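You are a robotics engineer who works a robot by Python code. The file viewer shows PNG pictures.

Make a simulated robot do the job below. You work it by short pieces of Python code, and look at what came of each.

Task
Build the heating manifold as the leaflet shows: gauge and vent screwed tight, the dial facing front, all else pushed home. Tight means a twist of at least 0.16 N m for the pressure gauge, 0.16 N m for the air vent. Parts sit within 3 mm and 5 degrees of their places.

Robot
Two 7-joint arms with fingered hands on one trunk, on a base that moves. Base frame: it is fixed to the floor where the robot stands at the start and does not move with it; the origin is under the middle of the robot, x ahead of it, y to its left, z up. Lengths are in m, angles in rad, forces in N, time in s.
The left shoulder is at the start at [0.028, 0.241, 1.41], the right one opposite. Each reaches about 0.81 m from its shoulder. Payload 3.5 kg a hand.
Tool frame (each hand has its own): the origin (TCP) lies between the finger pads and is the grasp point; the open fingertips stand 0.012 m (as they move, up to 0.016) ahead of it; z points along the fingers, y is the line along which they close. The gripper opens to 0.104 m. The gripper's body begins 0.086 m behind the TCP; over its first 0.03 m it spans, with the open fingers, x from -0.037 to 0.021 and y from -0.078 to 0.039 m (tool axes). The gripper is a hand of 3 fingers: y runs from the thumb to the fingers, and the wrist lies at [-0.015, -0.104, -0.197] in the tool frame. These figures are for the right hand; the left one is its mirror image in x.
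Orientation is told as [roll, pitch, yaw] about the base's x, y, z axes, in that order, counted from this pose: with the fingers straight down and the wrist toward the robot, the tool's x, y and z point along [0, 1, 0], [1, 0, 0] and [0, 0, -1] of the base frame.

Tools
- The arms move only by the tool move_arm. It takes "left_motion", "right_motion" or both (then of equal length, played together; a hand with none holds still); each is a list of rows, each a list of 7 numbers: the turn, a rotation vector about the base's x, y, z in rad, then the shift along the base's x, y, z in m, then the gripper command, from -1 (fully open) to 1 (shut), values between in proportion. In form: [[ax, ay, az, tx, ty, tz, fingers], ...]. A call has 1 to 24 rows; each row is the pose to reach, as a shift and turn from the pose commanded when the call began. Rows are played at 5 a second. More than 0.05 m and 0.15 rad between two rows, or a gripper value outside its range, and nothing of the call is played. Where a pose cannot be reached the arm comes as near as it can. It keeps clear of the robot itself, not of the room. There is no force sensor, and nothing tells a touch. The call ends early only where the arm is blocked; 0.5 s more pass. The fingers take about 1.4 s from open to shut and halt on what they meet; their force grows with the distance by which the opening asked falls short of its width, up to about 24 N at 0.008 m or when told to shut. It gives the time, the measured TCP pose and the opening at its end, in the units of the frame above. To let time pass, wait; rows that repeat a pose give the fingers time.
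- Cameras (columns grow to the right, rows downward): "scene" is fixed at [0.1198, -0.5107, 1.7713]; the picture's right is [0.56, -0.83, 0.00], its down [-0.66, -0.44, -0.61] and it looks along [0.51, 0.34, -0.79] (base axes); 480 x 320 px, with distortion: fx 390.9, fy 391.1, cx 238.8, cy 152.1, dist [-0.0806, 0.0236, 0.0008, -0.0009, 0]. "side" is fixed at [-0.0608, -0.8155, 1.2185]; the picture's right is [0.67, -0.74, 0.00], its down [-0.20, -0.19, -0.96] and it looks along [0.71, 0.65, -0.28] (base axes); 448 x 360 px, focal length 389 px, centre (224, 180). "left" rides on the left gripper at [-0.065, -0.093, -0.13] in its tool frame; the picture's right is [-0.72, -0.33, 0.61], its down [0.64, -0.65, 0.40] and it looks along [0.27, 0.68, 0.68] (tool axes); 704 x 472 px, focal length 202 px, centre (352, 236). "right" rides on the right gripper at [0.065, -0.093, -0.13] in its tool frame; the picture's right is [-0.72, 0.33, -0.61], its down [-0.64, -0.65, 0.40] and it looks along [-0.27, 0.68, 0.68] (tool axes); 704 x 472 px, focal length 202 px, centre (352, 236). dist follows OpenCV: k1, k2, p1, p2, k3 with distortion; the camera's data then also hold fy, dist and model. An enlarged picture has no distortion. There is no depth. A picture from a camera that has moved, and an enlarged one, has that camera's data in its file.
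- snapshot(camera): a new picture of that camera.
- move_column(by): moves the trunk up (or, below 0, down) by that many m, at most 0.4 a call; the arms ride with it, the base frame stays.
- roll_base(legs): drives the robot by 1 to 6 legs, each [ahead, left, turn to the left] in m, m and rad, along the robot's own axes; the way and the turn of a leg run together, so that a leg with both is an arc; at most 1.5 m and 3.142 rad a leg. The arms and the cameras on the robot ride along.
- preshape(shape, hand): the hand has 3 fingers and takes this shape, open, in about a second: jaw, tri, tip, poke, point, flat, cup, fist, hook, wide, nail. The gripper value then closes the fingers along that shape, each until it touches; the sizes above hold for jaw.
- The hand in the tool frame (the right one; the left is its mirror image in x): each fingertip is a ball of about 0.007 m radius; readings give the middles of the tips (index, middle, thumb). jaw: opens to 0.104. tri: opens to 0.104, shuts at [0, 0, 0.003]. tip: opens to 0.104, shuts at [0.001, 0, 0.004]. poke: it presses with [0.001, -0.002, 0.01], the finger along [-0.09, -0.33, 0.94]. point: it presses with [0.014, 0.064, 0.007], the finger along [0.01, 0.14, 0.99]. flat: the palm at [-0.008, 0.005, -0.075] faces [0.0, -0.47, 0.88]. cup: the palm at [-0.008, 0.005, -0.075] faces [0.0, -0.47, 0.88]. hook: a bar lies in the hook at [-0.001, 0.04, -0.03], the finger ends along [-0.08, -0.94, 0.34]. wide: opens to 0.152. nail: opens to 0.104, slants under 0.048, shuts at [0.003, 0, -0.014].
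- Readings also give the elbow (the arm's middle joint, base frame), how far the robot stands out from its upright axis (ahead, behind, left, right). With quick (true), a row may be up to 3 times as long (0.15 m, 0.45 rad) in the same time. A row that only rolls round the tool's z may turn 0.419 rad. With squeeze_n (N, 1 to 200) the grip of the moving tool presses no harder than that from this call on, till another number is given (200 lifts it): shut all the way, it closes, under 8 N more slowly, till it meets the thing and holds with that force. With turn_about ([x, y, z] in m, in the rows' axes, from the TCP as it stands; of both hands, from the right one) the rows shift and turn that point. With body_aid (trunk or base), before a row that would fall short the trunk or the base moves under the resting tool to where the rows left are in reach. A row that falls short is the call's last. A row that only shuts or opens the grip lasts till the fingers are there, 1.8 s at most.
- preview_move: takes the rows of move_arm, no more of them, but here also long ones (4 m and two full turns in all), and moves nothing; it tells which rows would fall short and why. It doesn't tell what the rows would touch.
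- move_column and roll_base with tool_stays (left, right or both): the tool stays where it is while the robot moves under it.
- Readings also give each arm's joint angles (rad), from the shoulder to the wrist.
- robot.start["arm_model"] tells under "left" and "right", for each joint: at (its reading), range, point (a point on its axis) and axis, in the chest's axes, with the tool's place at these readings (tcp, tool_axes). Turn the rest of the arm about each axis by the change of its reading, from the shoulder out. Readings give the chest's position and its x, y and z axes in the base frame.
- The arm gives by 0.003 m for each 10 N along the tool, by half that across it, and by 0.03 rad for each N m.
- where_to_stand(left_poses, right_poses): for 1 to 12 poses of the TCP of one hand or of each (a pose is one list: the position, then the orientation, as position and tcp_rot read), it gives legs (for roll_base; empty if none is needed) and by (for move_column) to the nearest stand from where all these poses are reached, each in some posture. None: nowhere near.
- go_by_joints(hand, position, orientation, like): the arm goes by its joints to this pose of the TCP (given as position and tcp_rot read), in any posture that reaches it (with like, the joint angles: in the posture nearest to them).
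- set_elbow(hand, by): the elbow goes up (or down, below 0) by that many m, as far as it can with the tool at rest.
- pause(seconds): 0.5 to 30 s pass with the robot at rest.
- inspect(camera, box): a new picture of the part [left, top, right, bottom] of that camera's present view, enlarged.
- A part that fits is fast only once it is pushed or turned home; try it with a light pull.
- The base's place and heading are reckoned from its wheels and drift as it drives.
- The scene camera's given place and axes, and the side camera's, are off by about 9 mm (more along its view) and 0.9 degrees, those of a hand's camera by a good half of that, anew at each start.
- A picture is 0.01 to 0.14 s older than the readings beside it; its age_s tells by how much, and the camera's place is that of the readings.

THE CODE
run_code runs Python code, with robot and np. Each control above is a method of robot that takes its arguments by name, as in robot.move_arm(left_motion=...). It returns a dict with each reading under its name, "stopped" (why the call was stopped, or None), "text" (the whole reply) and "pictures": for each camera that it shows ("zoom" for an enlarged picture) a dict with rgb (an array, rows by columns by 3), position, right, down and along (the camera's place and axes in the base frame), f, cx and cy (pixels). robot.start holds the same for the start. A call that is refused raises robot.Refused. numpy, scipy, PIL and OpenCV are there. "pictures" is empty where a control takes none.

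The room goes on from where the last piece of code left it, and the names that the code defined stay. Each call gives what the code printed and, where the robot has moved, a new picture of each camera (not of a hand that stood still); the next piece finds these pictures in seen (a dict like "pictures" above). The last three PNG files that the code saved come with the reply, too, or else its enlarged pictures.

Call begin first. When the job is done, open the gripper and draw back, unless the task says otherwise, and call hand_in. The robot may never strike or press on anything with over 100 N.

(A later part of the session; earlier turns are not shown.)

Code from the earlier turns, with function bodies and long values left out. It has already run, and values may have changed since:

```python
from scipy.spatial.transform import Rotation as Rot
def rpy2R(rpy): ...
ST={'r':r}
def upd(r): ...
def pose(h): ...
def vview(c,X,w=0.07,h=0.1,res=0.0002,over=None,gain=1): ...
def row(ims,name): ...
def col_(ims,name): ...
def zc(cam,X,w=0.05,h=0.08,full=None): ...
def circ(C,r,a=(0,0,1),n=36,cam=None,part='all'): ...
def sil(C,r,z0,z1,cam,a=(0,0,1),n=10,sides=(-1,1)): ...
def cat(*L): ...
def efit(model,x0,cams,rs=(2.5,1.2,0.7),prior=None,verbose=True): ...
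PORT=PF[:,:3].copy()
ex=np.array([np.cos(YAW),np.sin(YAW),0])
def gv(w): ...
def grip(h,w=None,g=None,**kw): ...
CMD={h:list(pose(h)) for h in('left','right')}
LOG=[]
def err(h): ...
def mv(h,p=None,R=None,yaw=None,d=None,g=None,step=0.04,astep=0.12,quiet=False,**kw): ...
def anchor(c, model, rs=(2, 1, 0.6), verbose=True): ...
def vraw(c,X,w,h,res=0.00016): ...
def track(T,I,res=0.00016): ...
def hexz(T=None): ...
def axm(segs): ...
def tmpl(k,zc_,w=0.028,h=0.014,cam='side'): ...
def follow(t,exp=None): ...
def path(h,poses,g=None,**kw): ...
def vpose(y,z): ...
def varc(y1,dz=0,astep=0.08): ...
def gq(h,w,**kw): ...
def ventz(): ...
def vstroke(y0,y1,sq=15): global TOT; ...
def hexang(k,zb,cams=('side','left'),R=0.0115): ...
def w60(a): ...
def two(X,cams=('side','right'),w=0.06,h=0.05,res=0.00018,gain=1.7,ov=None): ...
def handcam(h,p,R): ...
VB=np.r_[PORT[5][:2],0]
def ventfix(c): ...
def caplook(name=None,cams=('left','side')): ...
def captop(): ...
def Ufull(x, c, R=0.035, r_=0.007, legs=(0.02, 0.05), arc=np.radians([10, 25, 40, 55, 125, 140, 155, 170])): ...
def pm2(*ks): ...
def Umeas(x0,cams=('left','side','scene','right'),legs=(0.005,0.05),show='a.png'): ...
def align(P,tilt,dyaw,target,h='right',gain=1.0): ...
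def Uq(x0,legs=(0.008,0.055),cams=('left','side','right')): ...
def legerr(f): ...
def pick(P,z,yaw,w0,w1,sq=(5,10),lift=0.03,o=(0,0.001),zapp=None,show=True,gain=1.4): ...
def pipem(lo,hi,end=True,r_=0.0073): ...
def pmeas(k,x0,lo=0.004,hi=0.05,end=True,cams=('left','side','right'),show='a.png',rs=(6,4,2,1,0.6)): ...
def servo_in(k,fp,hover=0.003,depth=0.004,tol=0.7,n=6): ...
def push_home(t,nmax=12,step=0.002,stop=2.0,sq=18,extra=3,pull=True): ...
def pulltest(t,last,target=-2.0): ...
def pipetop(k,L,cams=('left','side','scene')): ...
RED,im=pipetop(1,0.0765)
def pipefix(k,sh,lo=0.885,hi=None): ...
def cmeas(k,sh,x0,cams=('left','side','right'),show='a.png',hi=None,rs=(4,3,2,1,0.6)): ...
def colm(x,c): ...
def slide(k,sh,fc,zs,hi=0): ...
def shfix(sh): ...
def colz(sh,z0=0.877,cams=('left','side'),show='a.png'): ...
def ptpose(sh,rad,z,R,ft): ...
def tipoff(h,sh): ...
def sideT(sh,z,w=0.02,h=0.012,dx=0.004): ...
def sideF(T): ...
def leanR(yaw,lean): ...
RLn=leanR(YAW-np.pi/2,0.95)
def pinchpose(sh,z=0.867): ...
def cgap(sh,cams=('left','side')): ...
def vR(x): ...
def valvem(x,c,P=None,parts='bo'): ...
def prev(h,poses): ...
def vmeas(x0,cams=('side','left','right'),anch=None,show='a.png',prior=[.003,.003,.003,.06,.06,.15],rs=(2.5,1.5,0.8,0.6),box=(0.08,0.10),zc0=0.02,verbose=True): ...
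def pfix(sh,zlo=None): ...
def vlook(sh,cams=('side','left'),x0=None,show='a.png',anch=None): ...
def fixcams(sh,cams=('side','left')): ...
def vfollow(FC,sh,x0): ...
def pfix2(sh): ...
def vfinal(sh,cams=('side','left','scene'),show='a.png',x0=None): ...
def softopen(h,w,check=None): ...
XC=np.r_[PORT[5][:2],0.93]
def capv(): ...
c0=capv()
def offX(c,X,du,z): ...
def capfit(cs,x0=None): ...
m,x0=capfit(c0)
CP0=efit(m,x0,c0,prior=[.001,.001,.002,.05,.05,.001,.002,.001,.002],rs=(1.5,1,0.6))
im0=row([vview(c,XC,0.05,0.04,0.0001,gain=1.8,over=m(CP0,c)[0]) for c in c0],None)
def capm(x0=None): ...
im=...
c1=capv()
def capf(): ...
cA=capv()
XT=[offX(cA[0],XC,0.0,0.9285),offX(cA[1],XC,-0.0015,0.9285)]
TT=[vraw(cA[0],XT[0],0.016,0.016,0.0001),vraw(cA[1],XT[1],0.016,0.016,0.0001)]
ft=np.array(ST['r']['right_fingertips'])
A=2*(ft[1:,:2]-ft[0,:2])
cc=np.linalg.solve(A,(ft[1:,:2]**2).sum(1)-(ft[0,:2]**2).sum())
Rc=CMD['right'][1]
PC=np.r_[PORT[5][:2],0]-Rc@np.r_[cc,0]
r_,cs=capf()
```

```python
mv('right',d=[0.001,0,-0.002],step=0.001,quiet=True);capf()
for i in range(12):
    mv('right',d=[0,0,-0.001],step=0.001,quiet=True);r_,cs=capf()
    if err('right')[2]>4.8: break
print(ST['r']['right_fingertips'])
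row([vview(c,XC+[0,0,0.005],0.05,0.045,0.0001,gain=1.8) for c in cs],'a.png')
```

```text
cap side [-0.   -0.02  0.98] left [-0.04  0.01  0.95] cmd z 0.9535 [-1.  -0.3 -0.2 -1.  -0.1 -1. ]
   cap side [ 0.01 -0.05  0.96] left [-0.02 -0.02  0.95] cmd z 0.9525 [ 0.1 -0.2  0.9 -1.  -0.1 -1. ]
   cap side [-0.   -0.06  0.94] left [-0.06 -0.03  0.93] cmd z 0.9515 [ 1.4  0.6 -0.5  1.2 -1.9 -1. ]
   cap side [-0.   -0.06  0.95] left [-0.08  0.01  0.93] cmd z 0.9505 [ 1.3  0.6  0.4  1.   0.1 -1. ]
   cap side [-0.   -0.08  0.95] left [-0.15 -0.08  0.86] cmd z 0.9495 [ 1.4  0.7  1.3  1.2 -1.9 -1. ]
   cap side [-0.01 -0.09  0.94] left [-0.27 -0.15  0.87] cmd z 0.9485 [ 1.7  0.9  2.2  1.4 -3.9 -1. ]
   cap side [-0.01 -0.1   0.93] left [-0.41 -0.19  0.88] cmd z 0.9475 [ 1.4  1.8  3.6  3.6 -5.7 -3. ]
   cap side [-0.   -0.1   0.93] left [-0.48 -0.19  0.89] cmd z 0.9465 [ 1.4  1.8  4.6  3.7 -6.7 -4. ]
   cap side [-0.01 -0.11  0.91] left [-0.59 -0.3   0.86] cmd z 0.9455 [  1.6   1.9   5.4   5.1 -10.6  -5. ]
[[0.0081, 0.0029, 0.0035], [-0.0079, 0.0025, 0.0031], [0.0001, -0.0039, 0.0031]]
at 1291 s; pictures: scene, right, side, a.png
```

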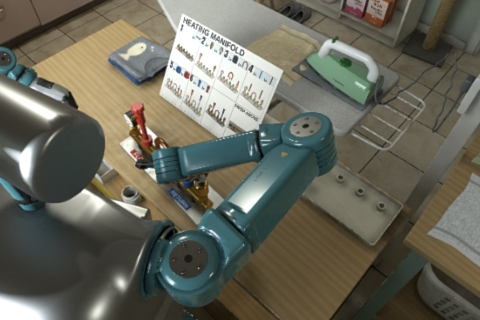

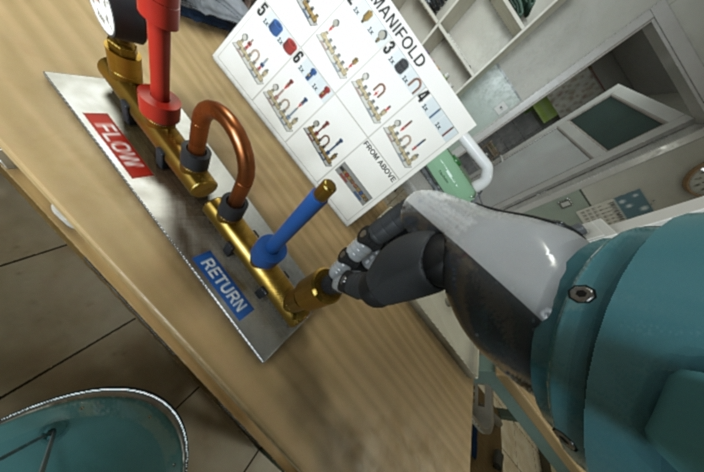

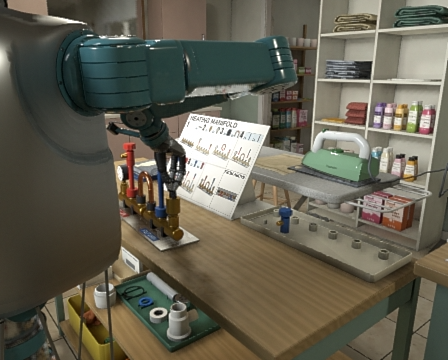

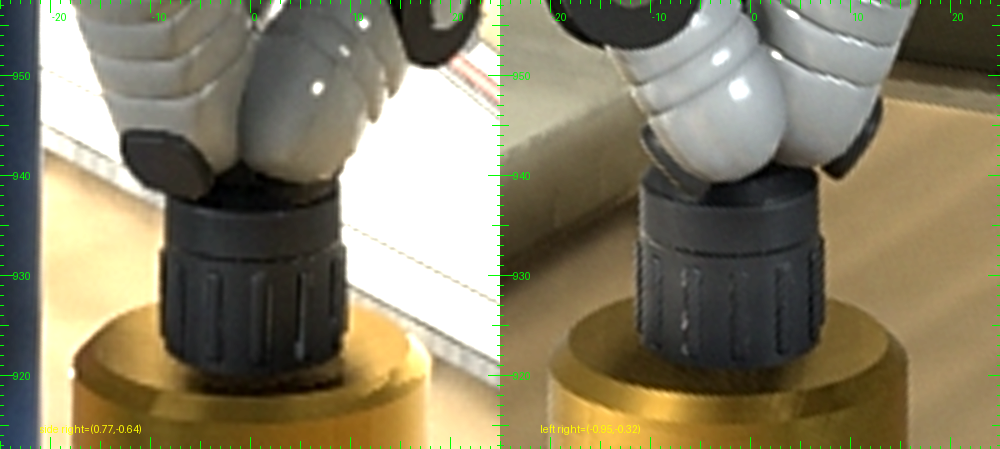

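```python
for dz in (0.002,0.002,0.002,0.004,0.006):
    mv('right',d=[0,0,dz],step=0.001,quiet=True);r_,cs=capf()
def capcmp(cs):
    r=[track(T,vraw(c,X,T.shape[1]*0.0001+0.004,0.024,0.0001),0.0001) for T,c,X in zip(TT,cs,XT)];return np.round(r,2).tolist()
print('c0',capcmp(c0),'c1',capcmp(c1),'cA',capcmp(cA),'now',capcmp(cs))
row([vview(c[0],XC,0.04,0.04,0.0001,gain=1.8) for c in (c0,cA,cs)],'a.png')
```

```text
cap side [-0.01 -0.11  0.92] left [-0.53 -0.17  0.87] cmd z 0.9475 [ 1.7  1.9  3.4  4.9 -8.6 -5. ]
   cap side [-0.   -0.11  0.93] left [-0.37 -0.17  0.89] cmd z 0.9495 [ 1.3  1.7  1.7  4.5 -4.6 -3. ]
   cap side [ 0.   -0.1   0.95] left [-0.05 -0.16  0.89] cmd z 0.9515 [ 0.9  1.5 -0.1  3.2 -1.7 -1. ]
   cap side [-0.   -0.01  0.99] left [-0.02 -0.14  0.96] cmd z 0.9555 [ 1.3  0.3 -0.9  1.1 -0.9 -1. ]
   cap side [-0.   -0.01  0.99] left [-0.04 -0.06  0.95] cmd z 0.9615 [-0.2  0.2 -0.3  1.1 -0.9 -1. ]
c0 [[-2.0, 1.0, 0.41], [0.06, -0.04, 0.66]] c1 [[-1.35, -2.73, 0.47], [-2.0, -1.7, 0.66]] cA [[-0.0, -0.0, 1.0], [-0.0, -0.0, 1.0]] now [[-0.0, -0.01, 0.99], [-0.04, -0.06, 0.95]]
at 1295 s; pictures: scene, right, side, a.png
```

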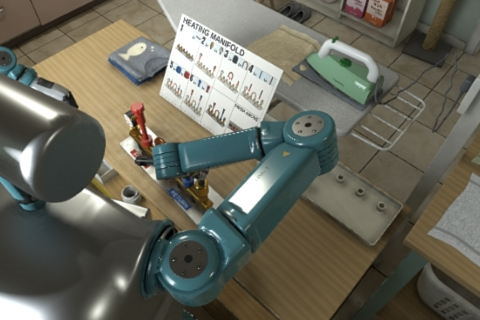

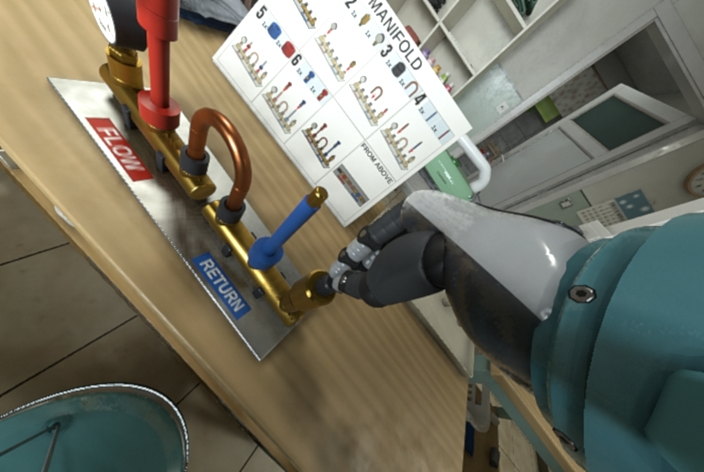

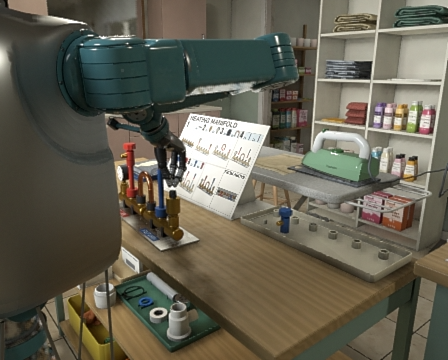

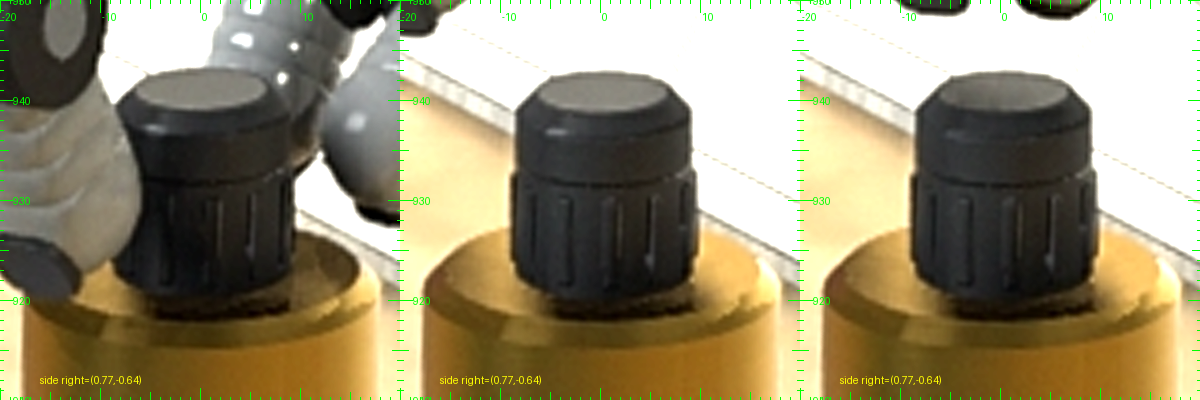

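```python
mv('right',d=[0,0,0.005],step=0.005,quiet=True)
gq('right',0.031,squeeze_n=3)
GC=np.array([0.5252,-0.1166,0.9378])
mv('right',GC+[0,0,0.014],step=0.008,quiet=True);e1=err('right')
mv('right',GC+[0,0,0.006],step=0.005,quiet=True);e2=err('right');print(e1.round(1),e2.round(1))
mv('right',GC,step=0.004)
gq('right',0.021,squeeze_n=2);upd(robot.pause(seconds=0.5));print(ST['r']['right_grip_width'])
c2=capv();TTbig,XTbig=TT,XT
XT=[offX(c2[0],XC,0.0025,0.9305),offX(c2[1],XC,-0.0015,0.9305)]
TT=[vraw(c2[0],XT[0],0.008,0.016,0.0001),vraw(c2[1],XT[1],0.008,0.016,0.0001)]
capf()
grip('right',g=1.0,squeeze_n=2);upd(robot.pause(seconds=0.8));capf()
grip('right',g=1.0,squeeze_n=5);capf()
grip('right',g=1.0,squeeze_n=9);r_,cs=capf();e0=err('right')[2]
for i in range(4):
    mv('right',d=[0,0,0.0007],step=0.001,quiet=True);r_,cs=capf()
    if r_[0][1]>0.6: print('LOOSE');break
    if err('right')[2]<e0-1.6: break
row([vview(c,XC,0.05,0.04,0.0001,gain=1.8) for c in cs],'a.png')
```

```text
[ 1.2 -0.1 -0.2  1.1 -0.9 -1. ] [ 0.3 -0.7  2.2  1.1 -0.9 -1. ]
right cmd [ 0.5252 -0.1166  0.9378] [0.  0.  0.1] err [ 0.6 -0.1  0.9  1.1 -0.9 -1. ] w 0.0295
0.0208
   cap side [ 0.   -0.    0.99] left [-0.    0.    0.99] cmd z 0.9378 [ 0.5 -0.2  0.8  1.1 -0.9 -1. ]
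right grip 0.0076 [[0.0094, 0.0121, 0.0046], [-0.0088, 0.0113, 0.0046], [0.0001, -0.0147, 0.004]] [0.5262, -0.1166, 0.939] [0.001, -0.001, 0.099] [] None
   cap side [0.13 0.01 0.8 ] left [0.2  0.02 0.89] cmd z 0.9378 [ 0.8  0.   1.   1.1 -0.9 -1. ]
right grip 0.0107 [[0.0094, 0.0121, 0.0046], [-0.0101, 0.0115, 0.004], [-0.0001, -0.0137, 0.0034]] [0.5259, -0.1167, 0.9385] [0.001, -0.001, 0.097] [] None
   cap side [0.3  0.07 0.6 ] left [0.18 0.05 0.9 ] cmd z 0.9378 [ 0.7 -0.1  0.7  1.1 -0.9 -3. ]
right grip 0.0086 [[0.0101, 0.0108, 0.0051], [-0.009, 0.0096, 0.0028], [-0.0004, -0.013, 0.0032]] [0.5257, -0.1168, 0.9386] [0.001, -0.001, 0.097] [] None
   cap side [1.14 0.11 0.62] left [ 0.17 -0.03  0.85] cmd z 0.9378 [ 0.5 -0.2  0.8  1.1 -0.9 -3. ]
   cap side [1.12 0.19 0.68] left [ 0.29 -0.06  0.86] cmd z 0.9385 [ 0.6 -0.2  0.3  1.1 -0.9 -3. ]
   cap side [1.16 0.17 0.64] left [ 0.41 -0.03  0.88] cmd z 0.9392 [ 0.7 -0.2 -0.2  1.1 -0.9 -3. ]
   cap side [1.18 0.19 0.66] left [ 0.38 -0.03  0.87] cmd z 0.9399 [ 0.7 -0.2 -0.7  1.1 -0.9 -3. ]
   cap side [1.26 0.16 0.64] left [0.43 0.01 0.87] cmd z 0.9406 [ 1.1 -0.6 -0.3  1.1 -0.9 -3. ]
at 1307 s; pictures: scene, right, side, a.png
```

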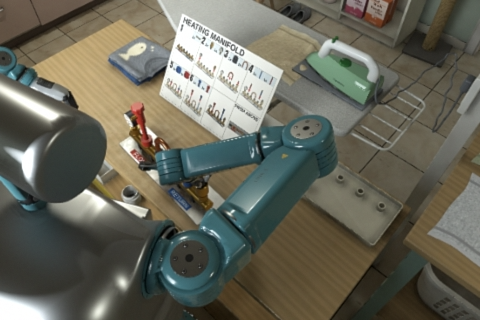

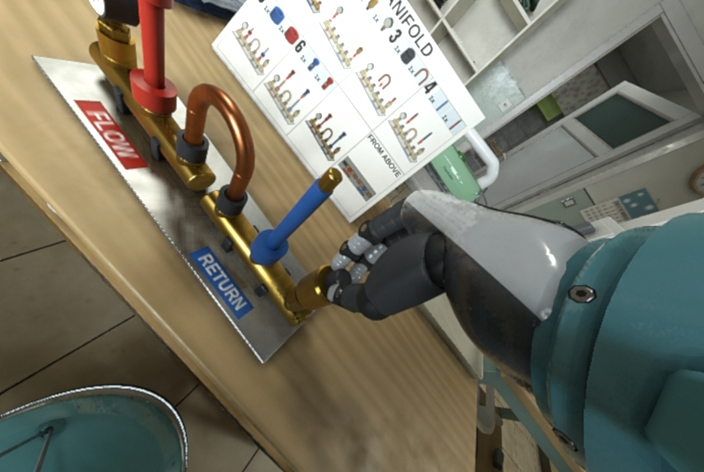

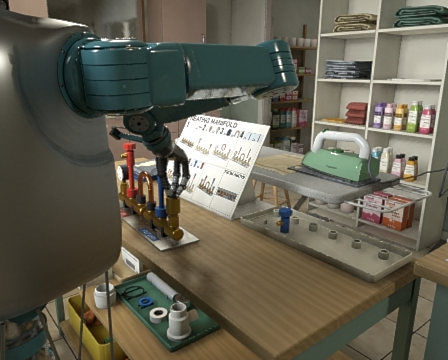

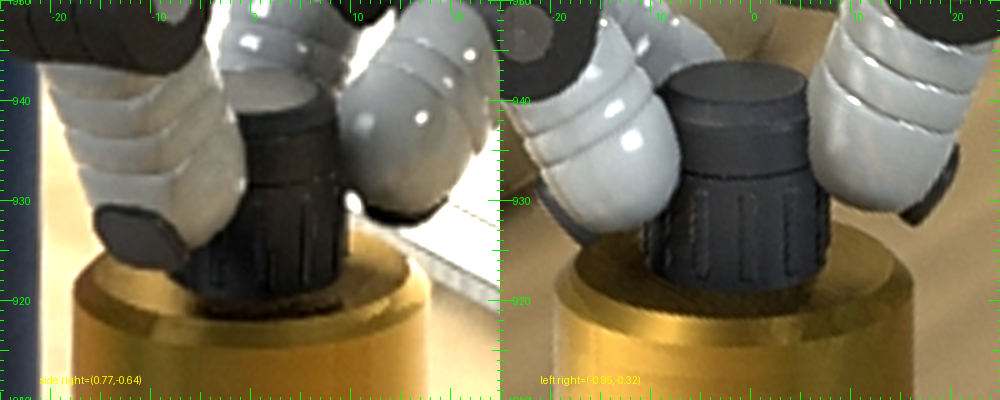

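```python
mv('right',d=[0,0,-0.003],step=0.001,quiet=True);capf()
softopen('right',0.032)
mv('right',d=[0,0,0.028],step=0.006,quiet=True)
TT,XT=TTbig,XTbig;print('released:');capf()
grip('right',g=1.0,squeeze_n=10)
mv('right',PC+[0.001,0,0.960],step=0.004,quiet=True);mv('right',PC+[0.001,0,0.9535],step=0.003,quiet=True)
for i in range(12):
    mv('right',d=[0,0,-0.0012],step=0.0012,quiet=True)
    if err('right')[2]>4.0: break
capf()
mv('right',d=[0,0,0.008],step=0.001,quiet=True);mv('right',d=[0,0,0.012],step=0.004,quiet=True);r_,cs=capf()
row([vview(c,XC,0.05,0.04,0.0001,gain=1.8) for c in cs],'a.png')
```

```text
cap side [1.24 0.21 0.61] left [ 0.24 -0.1   0.85] cmd z 0.9376 [ 1.   0.2  1.3  1.1 -0.9 -3. ]
open 0.0312
released:
   cap side [ 0.31 -0.07  0.91] left [ 0.11 -0.02  0.94] cmd z 0.9656 [ 0.2 -0.7 -0.6  3.1 -0.7 -1. ]
right grip 0.0 [[0.0083, 0.0027, 0.0049], [-0.0087, 0.0037, 0.0022], [-0.0004, -0.0062, 0.003]] [0.5254, -0.1174, 0.9649] [0.001, -0.001, 0.099] [] None
   cap side [ 0.09 -0.12  0.83] left [-0.42 -0.33  0.89] cmd z 0.9451 [ 1.9  0.6  4.7  4.9 -8.6 -4. ]
   cap side [ 0.3  -0.08  0.9 ] left [ 0.19 -0.09  0.94] cmd z 0.9651 [ 0.2  0.7 -0.5  0.   0.  -3. ]
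at 1324 s; pictures: scene, right, side, a.png
```

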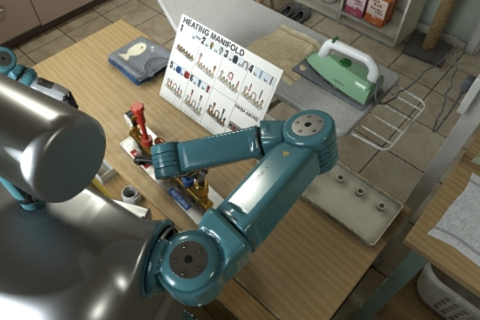

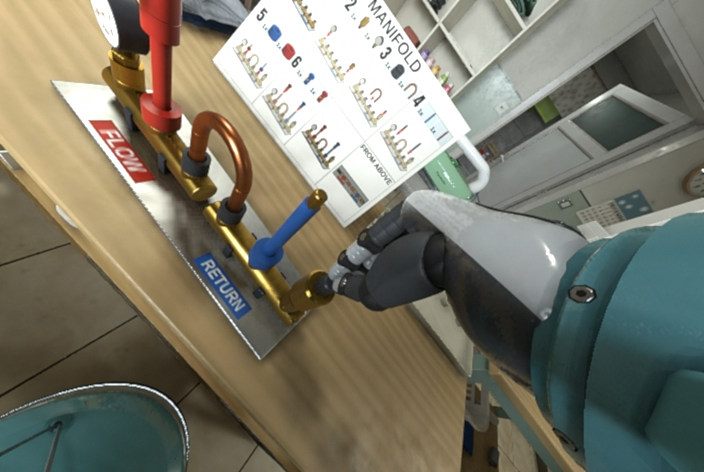

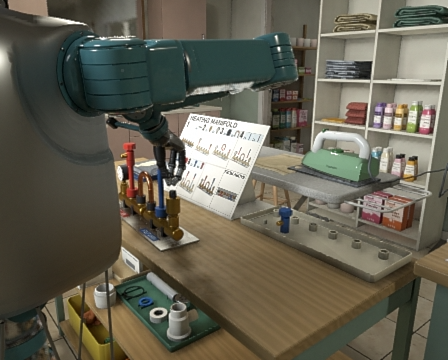

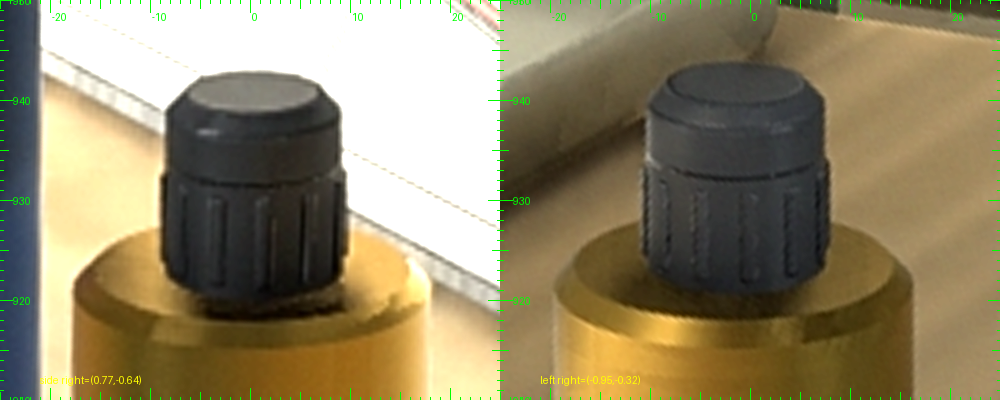

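```python
def cmpT(ref,cur,du,z,w,h,i):
    X=offX(ref[i],XC,du,z);return track(vraw(ref[i],X,w,h,0.0001),vraw(cur[i],X,w+0.004,h+0.004,0.0001),0.0001).round(2)
for nm,c in (('c0',c0),('c2',c2),('now',cs)):
    print(nm,'top side',cmpT(cA,c,0.0003,0.9395,0.011,0.0045,0),'top left',cmpT(cA,c,-0.0013,0.9400,0.015,0.006,1),'| vent rim side',cmpT(cA,c,0.012,0.916,0.014,0.006,0),'left',cmpT(cA,c,-0.001,0.915,0.04,0.006,1),'| hex side',cmpT(cA,c,0,0.875,0.03,0.012,0))
X=np.r_[PORT[5][:2],0.88]
row([vview(c[0],X,0.05,0.04,0.00014,gain=1.8) for c in (c0,cA,cs)],'a.png')
```

```text
c0 top side [-0.34  0.29  0.99] top left [-0.18 -0.01  0.87] | vent rim side [0.02 0.01 1.  ] left [ 0.03 -0.02  1.  ] | hex side [ 0.01 -0.01  1.  ]
c2 top side [-0.    0.04  1.  ] top left [0.02 0.   0.89] | vent rim side [0.02 0.01 1.  ] left [-0.  0.  1.] | hex side [0. 0. 1.]
now top side [-0.03  0.05  1.  ] top left [ 0.02 -0.07  0.92] | vent rim side [ 0. -0.  1.] left [ 0.05 -0.09  1.  ] | hex side [-0.01 -0.    1.  ]
at 1324 s; pictures: a.png
```

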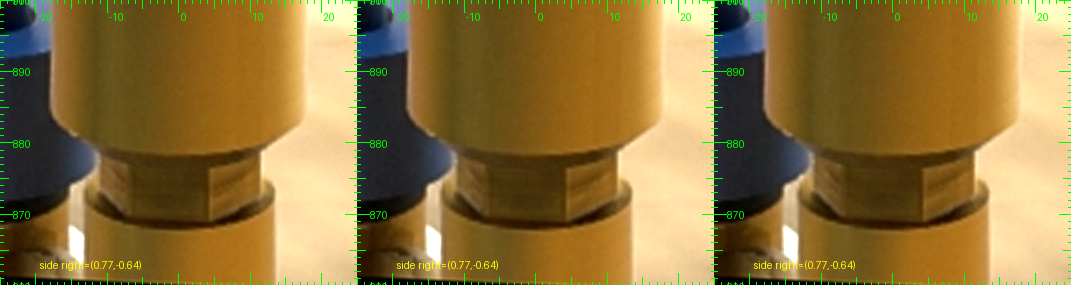

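```python
mv('right',d=[0,0,0.07],step=0.015,quiet=True)
mv('right',[0.62,-0.2,1.04],yaw=0.3,g=gv(0.052),step=0.025,quiet=True)
mv('right',[0.72,-0.27,1.0],step=0.03,quiet=True)
mv('left',[0.48,0.27,0.97],rpy2R([0.3,0,-1.4]),step=0.025,quiet=True)
mv('left',[0.50,0.20,0.94],RLn,step=0.025,quiet=True)
gq('left',0.047,squeeze_n=4)
mv('left',pinchpose(RED)+[0,0,0.02]-ex*0.045,step=0.02,quiet=True)
mv('left',pinchpose(RED)+[0,0,0.012]-ex*0.028,step=0.01)
X=np.r_[RED[:2],0.94]-ex*0.03
row([vview(zc(n,X,0.15,0.2),X,0.2,0.2,0.0004,gain=1.3) for n in ('left','side','scene')],'a.png')
```

```text
left cmd [0.554  0.1499 0.881 ] [ 0.95   0.    -1.795] err [-0.1 -1.6 -1.2 -2.   0.4  4.5] w 0.044
at 1336 s; pictures: scene, right, left, side, a.png
```

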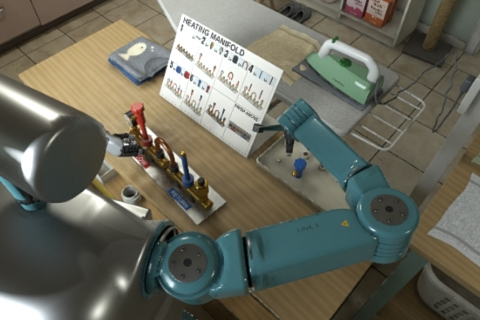

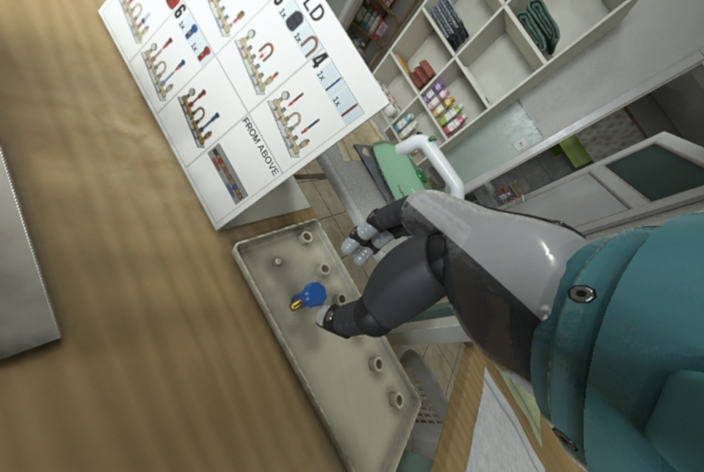

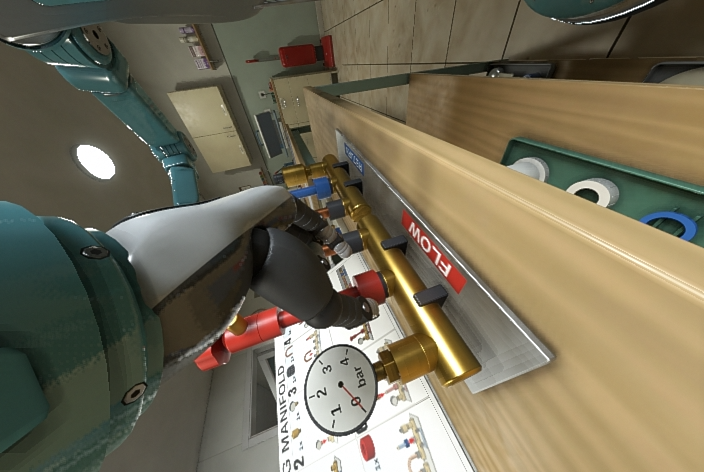

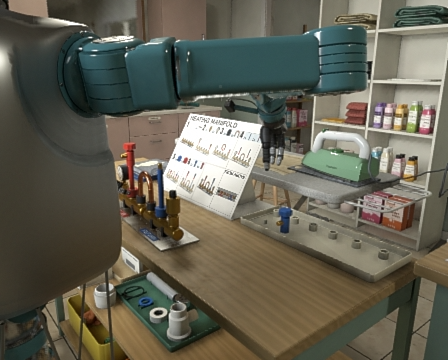

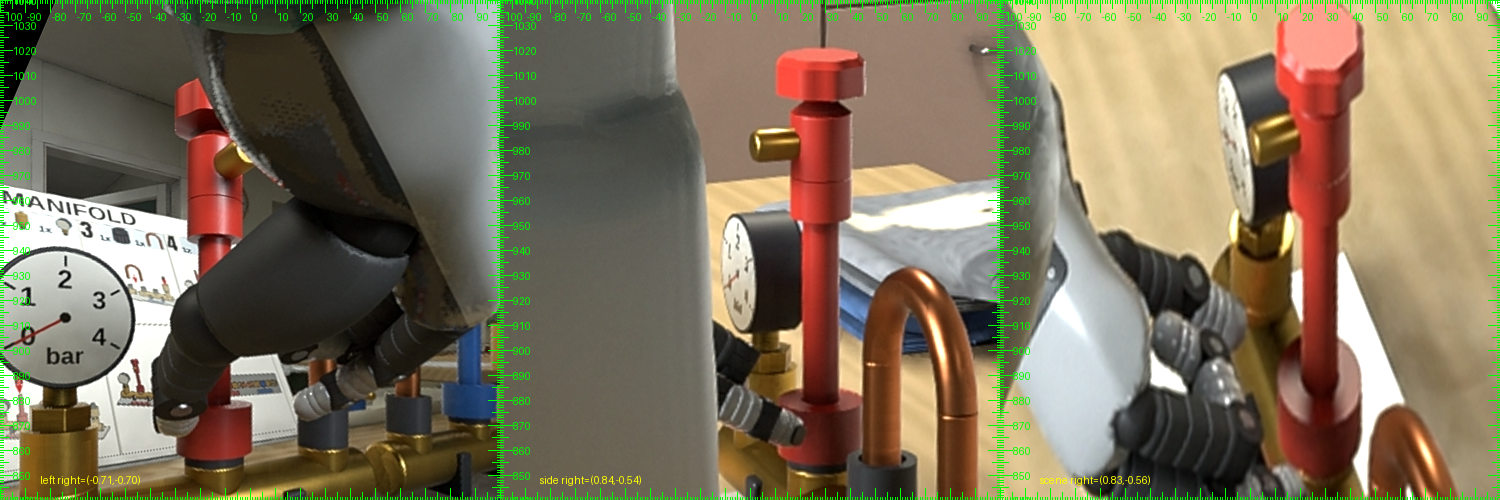

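```python
def collarcheck(sh,dx=0.0):
    mv('left',pinchpose(sh)+[0,0,0.004]-ex*0.008,step=0.006,quiet=True)
    mv('left',pinchpose(sh)+[dx,0,0.0],step=0.004)
    I=[cgap(sh)]
    gq('left',0.037,squeeze_n=2);upd(robot.pause(seconds=0.5))
    for sq in (2,5,8,12):
        gq('left',0.0,squeeze_n=sq);upd(robot.pause(seconds=0.5));cgap(sh)
    print('pull');e0=err('left')[2]
    for i in range(4):
        mv('left',d=[0,0,0.0007],step=0.001,quiet=True);im=cgap(sh);print('      z',pose('left')[0][2])
        if err('left')[2]<e0-1.5: break
    I.append(im);print('push')
    for i in range(9):
        mv('left',d=[0,0,-0.0012],step=0.0012,quiet=True);im=cgap(sh)
        if err('left')[2]>2.3: break
    I.append(im);col_(I,'a.png')
collarcheck(RED)
```

```text
left cmd [0.5813 0.1437 0.869 ] [ 0.95   0.    -1.795] err [ 0.8 -1.1 -1.5 -1.   0.2  2.5] w 0.044
   gap mm [5.18 4.69] err [ 0.8 -1.1 -1.5 -1.   0.2  2.5] w 0.044
   gap mm [5.19 4.71] err [ 0.4 -0.9 -1.5 -0.8  1.2  4.5] w 0.0266
   gap mm [5.2  4.73] err [ 0.8 -0.9 -1.7 -0.8  1.2  4.5] w 0.029
   gap mm [5.2  4.71] err [ 0.7 -1.1 -1.4 -0.8  1.2  4.5] w 0.027
   gap mm [5.2  4.79] err [ 0.6 -0.8 -1.8 -0.8  1.2  4.5] w 0.0258
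pull
   gap mm [5.2  4.76] err [ 0.6 -0.8 -2.4 -0.8  1.2  4.5] w 0.026
      z 0.8673
   gap mm [5.2  4.79] err [ 0.6 -0.8 -2.7  1.6  2.7  4.5] w 0.026
      z 0.8677
   gap mm [5.21 4.79] err [ 0.7 -0.8 -3.2  1.6  2.7  4.5] w 0.026
      z 0.8679
   gap mm [6.4  5.58] err [ 0.8 -0.  -1.3 -1.2 -0.8  2.5] w 0.0258
      z 0.8705
push
   gap mm [7.03 6.46] err [ 2.  -0.3 -1.6 -1.5  2.4  3.5] w 0.0256
   gap mm [5.91 5.32] err [ 1.  -1.  -1.1 -1.5  2.4  3.5] w 0.0256
   gap mm [5.31 4.87] err [ 1.4 -0.1  0.6  0.4  2.   1.5] w 0.0256
   gap mm [5.1  4.74] err [ 1.3 -0.1  1.5 -3.1 -0.3  4.5] w 0.0256
   gap mm [5.07 4.74] err [ 0.4 -0.6  1.2 -1.2 -0.8  4.5] w 0.0256
   gap mm [5.08 4.78] err [ 0.3 -0.5  2.  -1.9 -3.7  4.5] w 0.0256
   gap mm [5.08 4.76] err [ 0.3 -0.5  3.2 -1.9 -3.7  4.5] w 0.0256
at 1349 s; pictures: scene, left, side, a.png
```

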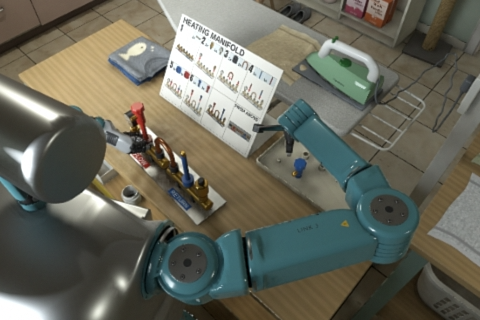

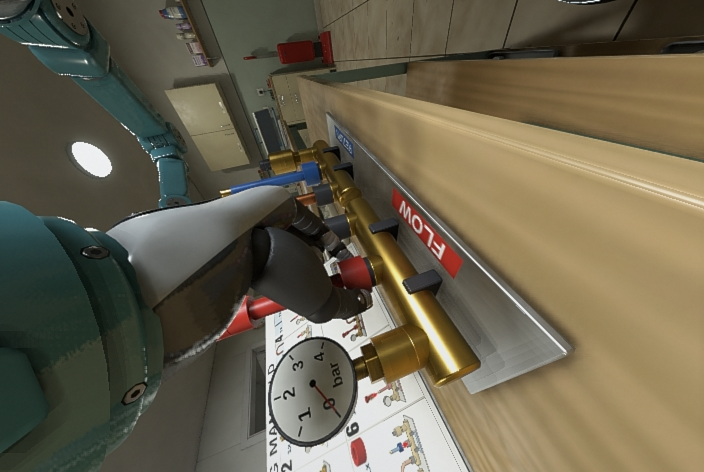

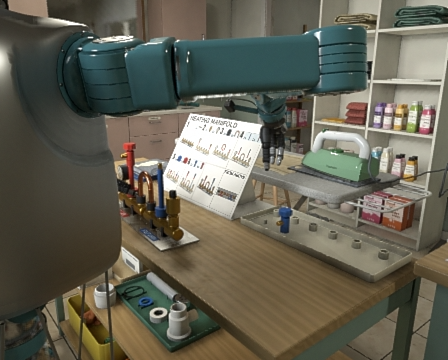

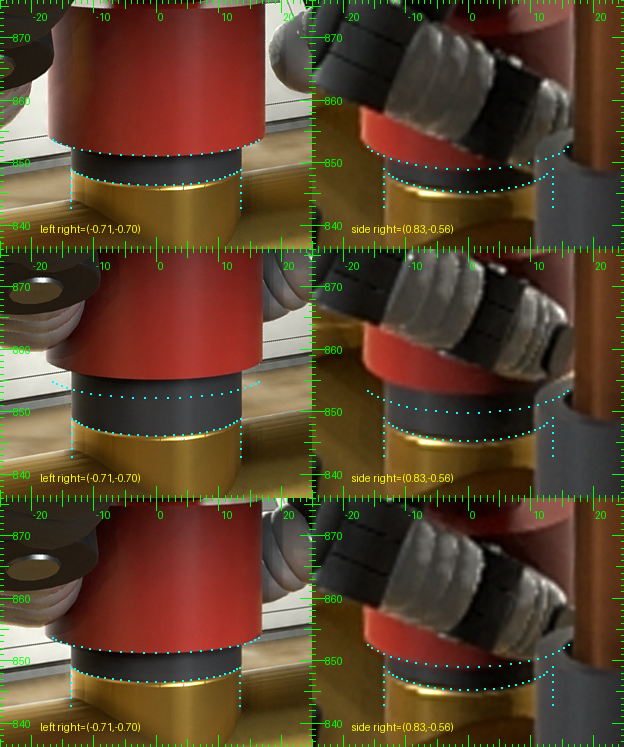

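```python
print(CMD['left'][0])
for z in (0.8655,0.8675,0.8685,0.8692,0.8698):
    mv('left',np.r_[CMD['left'][0][:2],z],step=0.001,quiet=True);im=cgap(RED);print('      z',z,pose('left')[0][2])
    if err('left')[2]<-2.1: break
row([im],'a.png')
```

```text
[0.5813 0.1437 0.8634]
   gap mm [5.09 4.8 ] err [ 0.3 -0.6  1.2 -1.9 -3.7  4.5] w 0.0256
      z 0.8655 0.8667
   gap mm [5.03 4.7 ] err [ 0.3 -0.6  0.  -3.4 -1.3  3.6] w 0.0256
      z 0.8675 0.8675
   gap mm [5.03 4.73] err [ 0.2  0.1 -1.6 -1.7  1.4  2.5] w 0.0256
      z 0.8685 0.8669
   gap mm [5.55 5.2 ] err [ 0.2 -0.8 -2.7 -1.7  1.4  2.5] w 0.0256
      z 0.8692 0.8665
at 1352 s; pictures: scene, side, a.png
```

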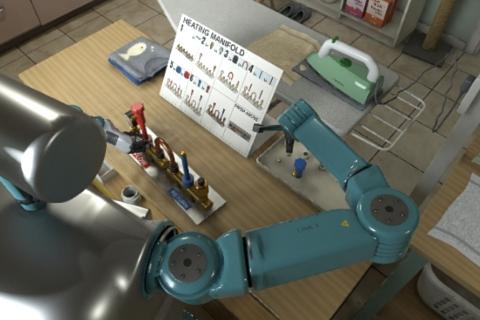

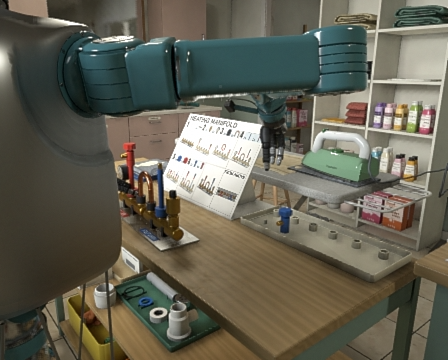

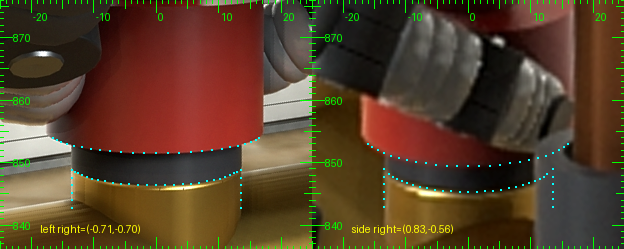

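```python
Ll=[l for l in LOG if l[0]=='left']
idx=[i for i,l in enumerate(Ll) if np.linalg.norm(l[1][:2]-RED[:2])<0.06]
for i in idx[:26]: print(i,Ll[i][1],Ll[i][2].round(2),Ll[i][3].round(1))
mv('left',np.r_[CMD['left'][0][:2],0.8675],step=0.001,quiet=True)
softopen('left',0.047)
mv('left',pinchpose(RED)+[0,0,0.004]-ex*0.008,step=0.004,quiet=True)
mv('left',pinchpose(RED)+[0,0,0.016]-ex*0.04,step=0.01,quiet=True)
im=cgap(RED);f,im2=colz(RED,show=None);col_([im,im2],'a.png')
```

```text
217 [0.5374 0.1537 0.889 ] [ 0.95  0.   -1.79] [ 0.3 -0.4 -0.5 -1.   0.2  3.5]
218 [0.554  0.1499 0.881 ] [ 0.95  0.   -1.79] [ 0.3 -0.2 -0.5 -1.   0.2  3.5]
219 [0.5735 0.1455 0.873 ] [ 0.95  0.   -1.79] [ 0.4 -0.7 -0.2  1.6  2.7  4.5]
220 [0.5813 0.1437 0.87  ] [ 0.95  0.   -1.79] [-0.8 -0.6 -2.   2.  -0.4  4.5]
221 [0.5813 0.1437 0.8688] [ 0.95  0.   -1.79] [ 0.4  0.2 -0.6  3.9 -0.9  6.5]
222 [0.5813 0.1437 0.8676] [ 0.95  0.   -1.79] [ 0.4  0.2  0.3  2.7 -1.6  7.5]
223 [0.5813 0.1437 0.8664] [ 0.95  0.   -1.79] [ 0.3  0.2  1.3  0.  -0.   8.5]
224 [0.5813 0.1437 0.8652] [ 0.95  0.   -1.79] [ 0.2 -0.7  2.3 -0.7 -2.9  8.5]
225 [0.5813 0.1437 0.864 ] [ 0.95  0.   -1.79] [ 0.2 -0.7  3.2 -0.7 -2.9  8.5]
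226 [0.5813 0.1437 0.866 ] [ 0.95  0.   -1.79] [ 0.3 -0.6  1.5 -0.2 -1.   9.5]
227 [0.5813 0.1437 0.868 ] [ 0.95  0.   -1.79] [ 0.3 -0.7 -0.  -0.2 -1.   6.5]
228 [0.5813 0.1437 0.8692] [ 0.95  0.   -1.79] [-0.2  0.2 -0.9 -0.2 -1.   6.5]
229 [0.5813 0.1437 0.87  ] [ 0.95  0.   -1.79] [-0.2  0.2 -1.3  0.4  2.   6.5]
230 [0.5813 0.1437 0.8708] [ 0.95  0.   -1.79] [-0.1  0.1 -2.   0.4  2.   6.5]
231 [0.5813 0.1437 0.8673] [ 0.95  0.   -1.79] [-0.1  0.3  0.7 -1.2 -0.8  6.5]
232 [0.5735 0.1455 0.873 ] [ 0.95  0.   -1.79] [ 1.2 -1.7 -0.3 -1.2 -0.8  8.5]
233 [0.5374 0.1537 0.885 ] [ 0.95  0.   -1.79] [ 2.  -1.  -0.3  0.8 -1.2  8.5]
239 [0.5374 0.1537 0.889 ] [ 0.95  0.   -1.79] [ 1.3 -1.4 -1.2 -0.  -0.   4.5]
240 [0.554  0.1499 0.881 ] [ 0.95  0.   -1.79] [-0.1 -1.6 -1.2 -2.   0.4  4.5]
241 [0.5735 0.1455 0.873 ] [ 0.95  0.   -1.79] [-0.9 -0.1 -0.9 -2.   0.4  2.5]
242 [0.5813 0.1437 0.869 ] [ 0.95  0.   -1.79] [ 0.8 -1.1 -1.5 -1.   0.2  2.5]
243 [0.5813 0.1437 0.8697] [ 0.95  0.   -1.79] [ 0.6 -0.8 -2.4 -0.8  1.2  4.5]
244 [0.5813 0.1437 0.8704] [ 0.95  0.   -1.79] [ 0.6 -0.8 -2.7  1.6  2.7  4.5]
245 [0.5813 0.1437 0.8711] [ 0.95  0.   -1.79] [ 0.7 -0.8 -3.2  1.6  2.7  4.5]
246 [0.5813 0.1437 0.8718] [ 0.95  0.   -1.79] [ 0.8 -0.  -1.3 -1.2 -0.8  2.5]
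247 [0.5813 0.1437 0.8706] [ 0.95  0.   -1.79] [ 2.  -0.3 -1.6 -1.5  2.4  3.5]
open 0.044
   gap mm [5.02 4.71] err [ 0.  -0.7 -0.5  0.2  1.   2.5] w 0.0452
collar off [1.8 2.3] top z 0.8763 tilt [-0.001 -0.003]
at 1361 s; pictures: scene, left, side, a.png
```

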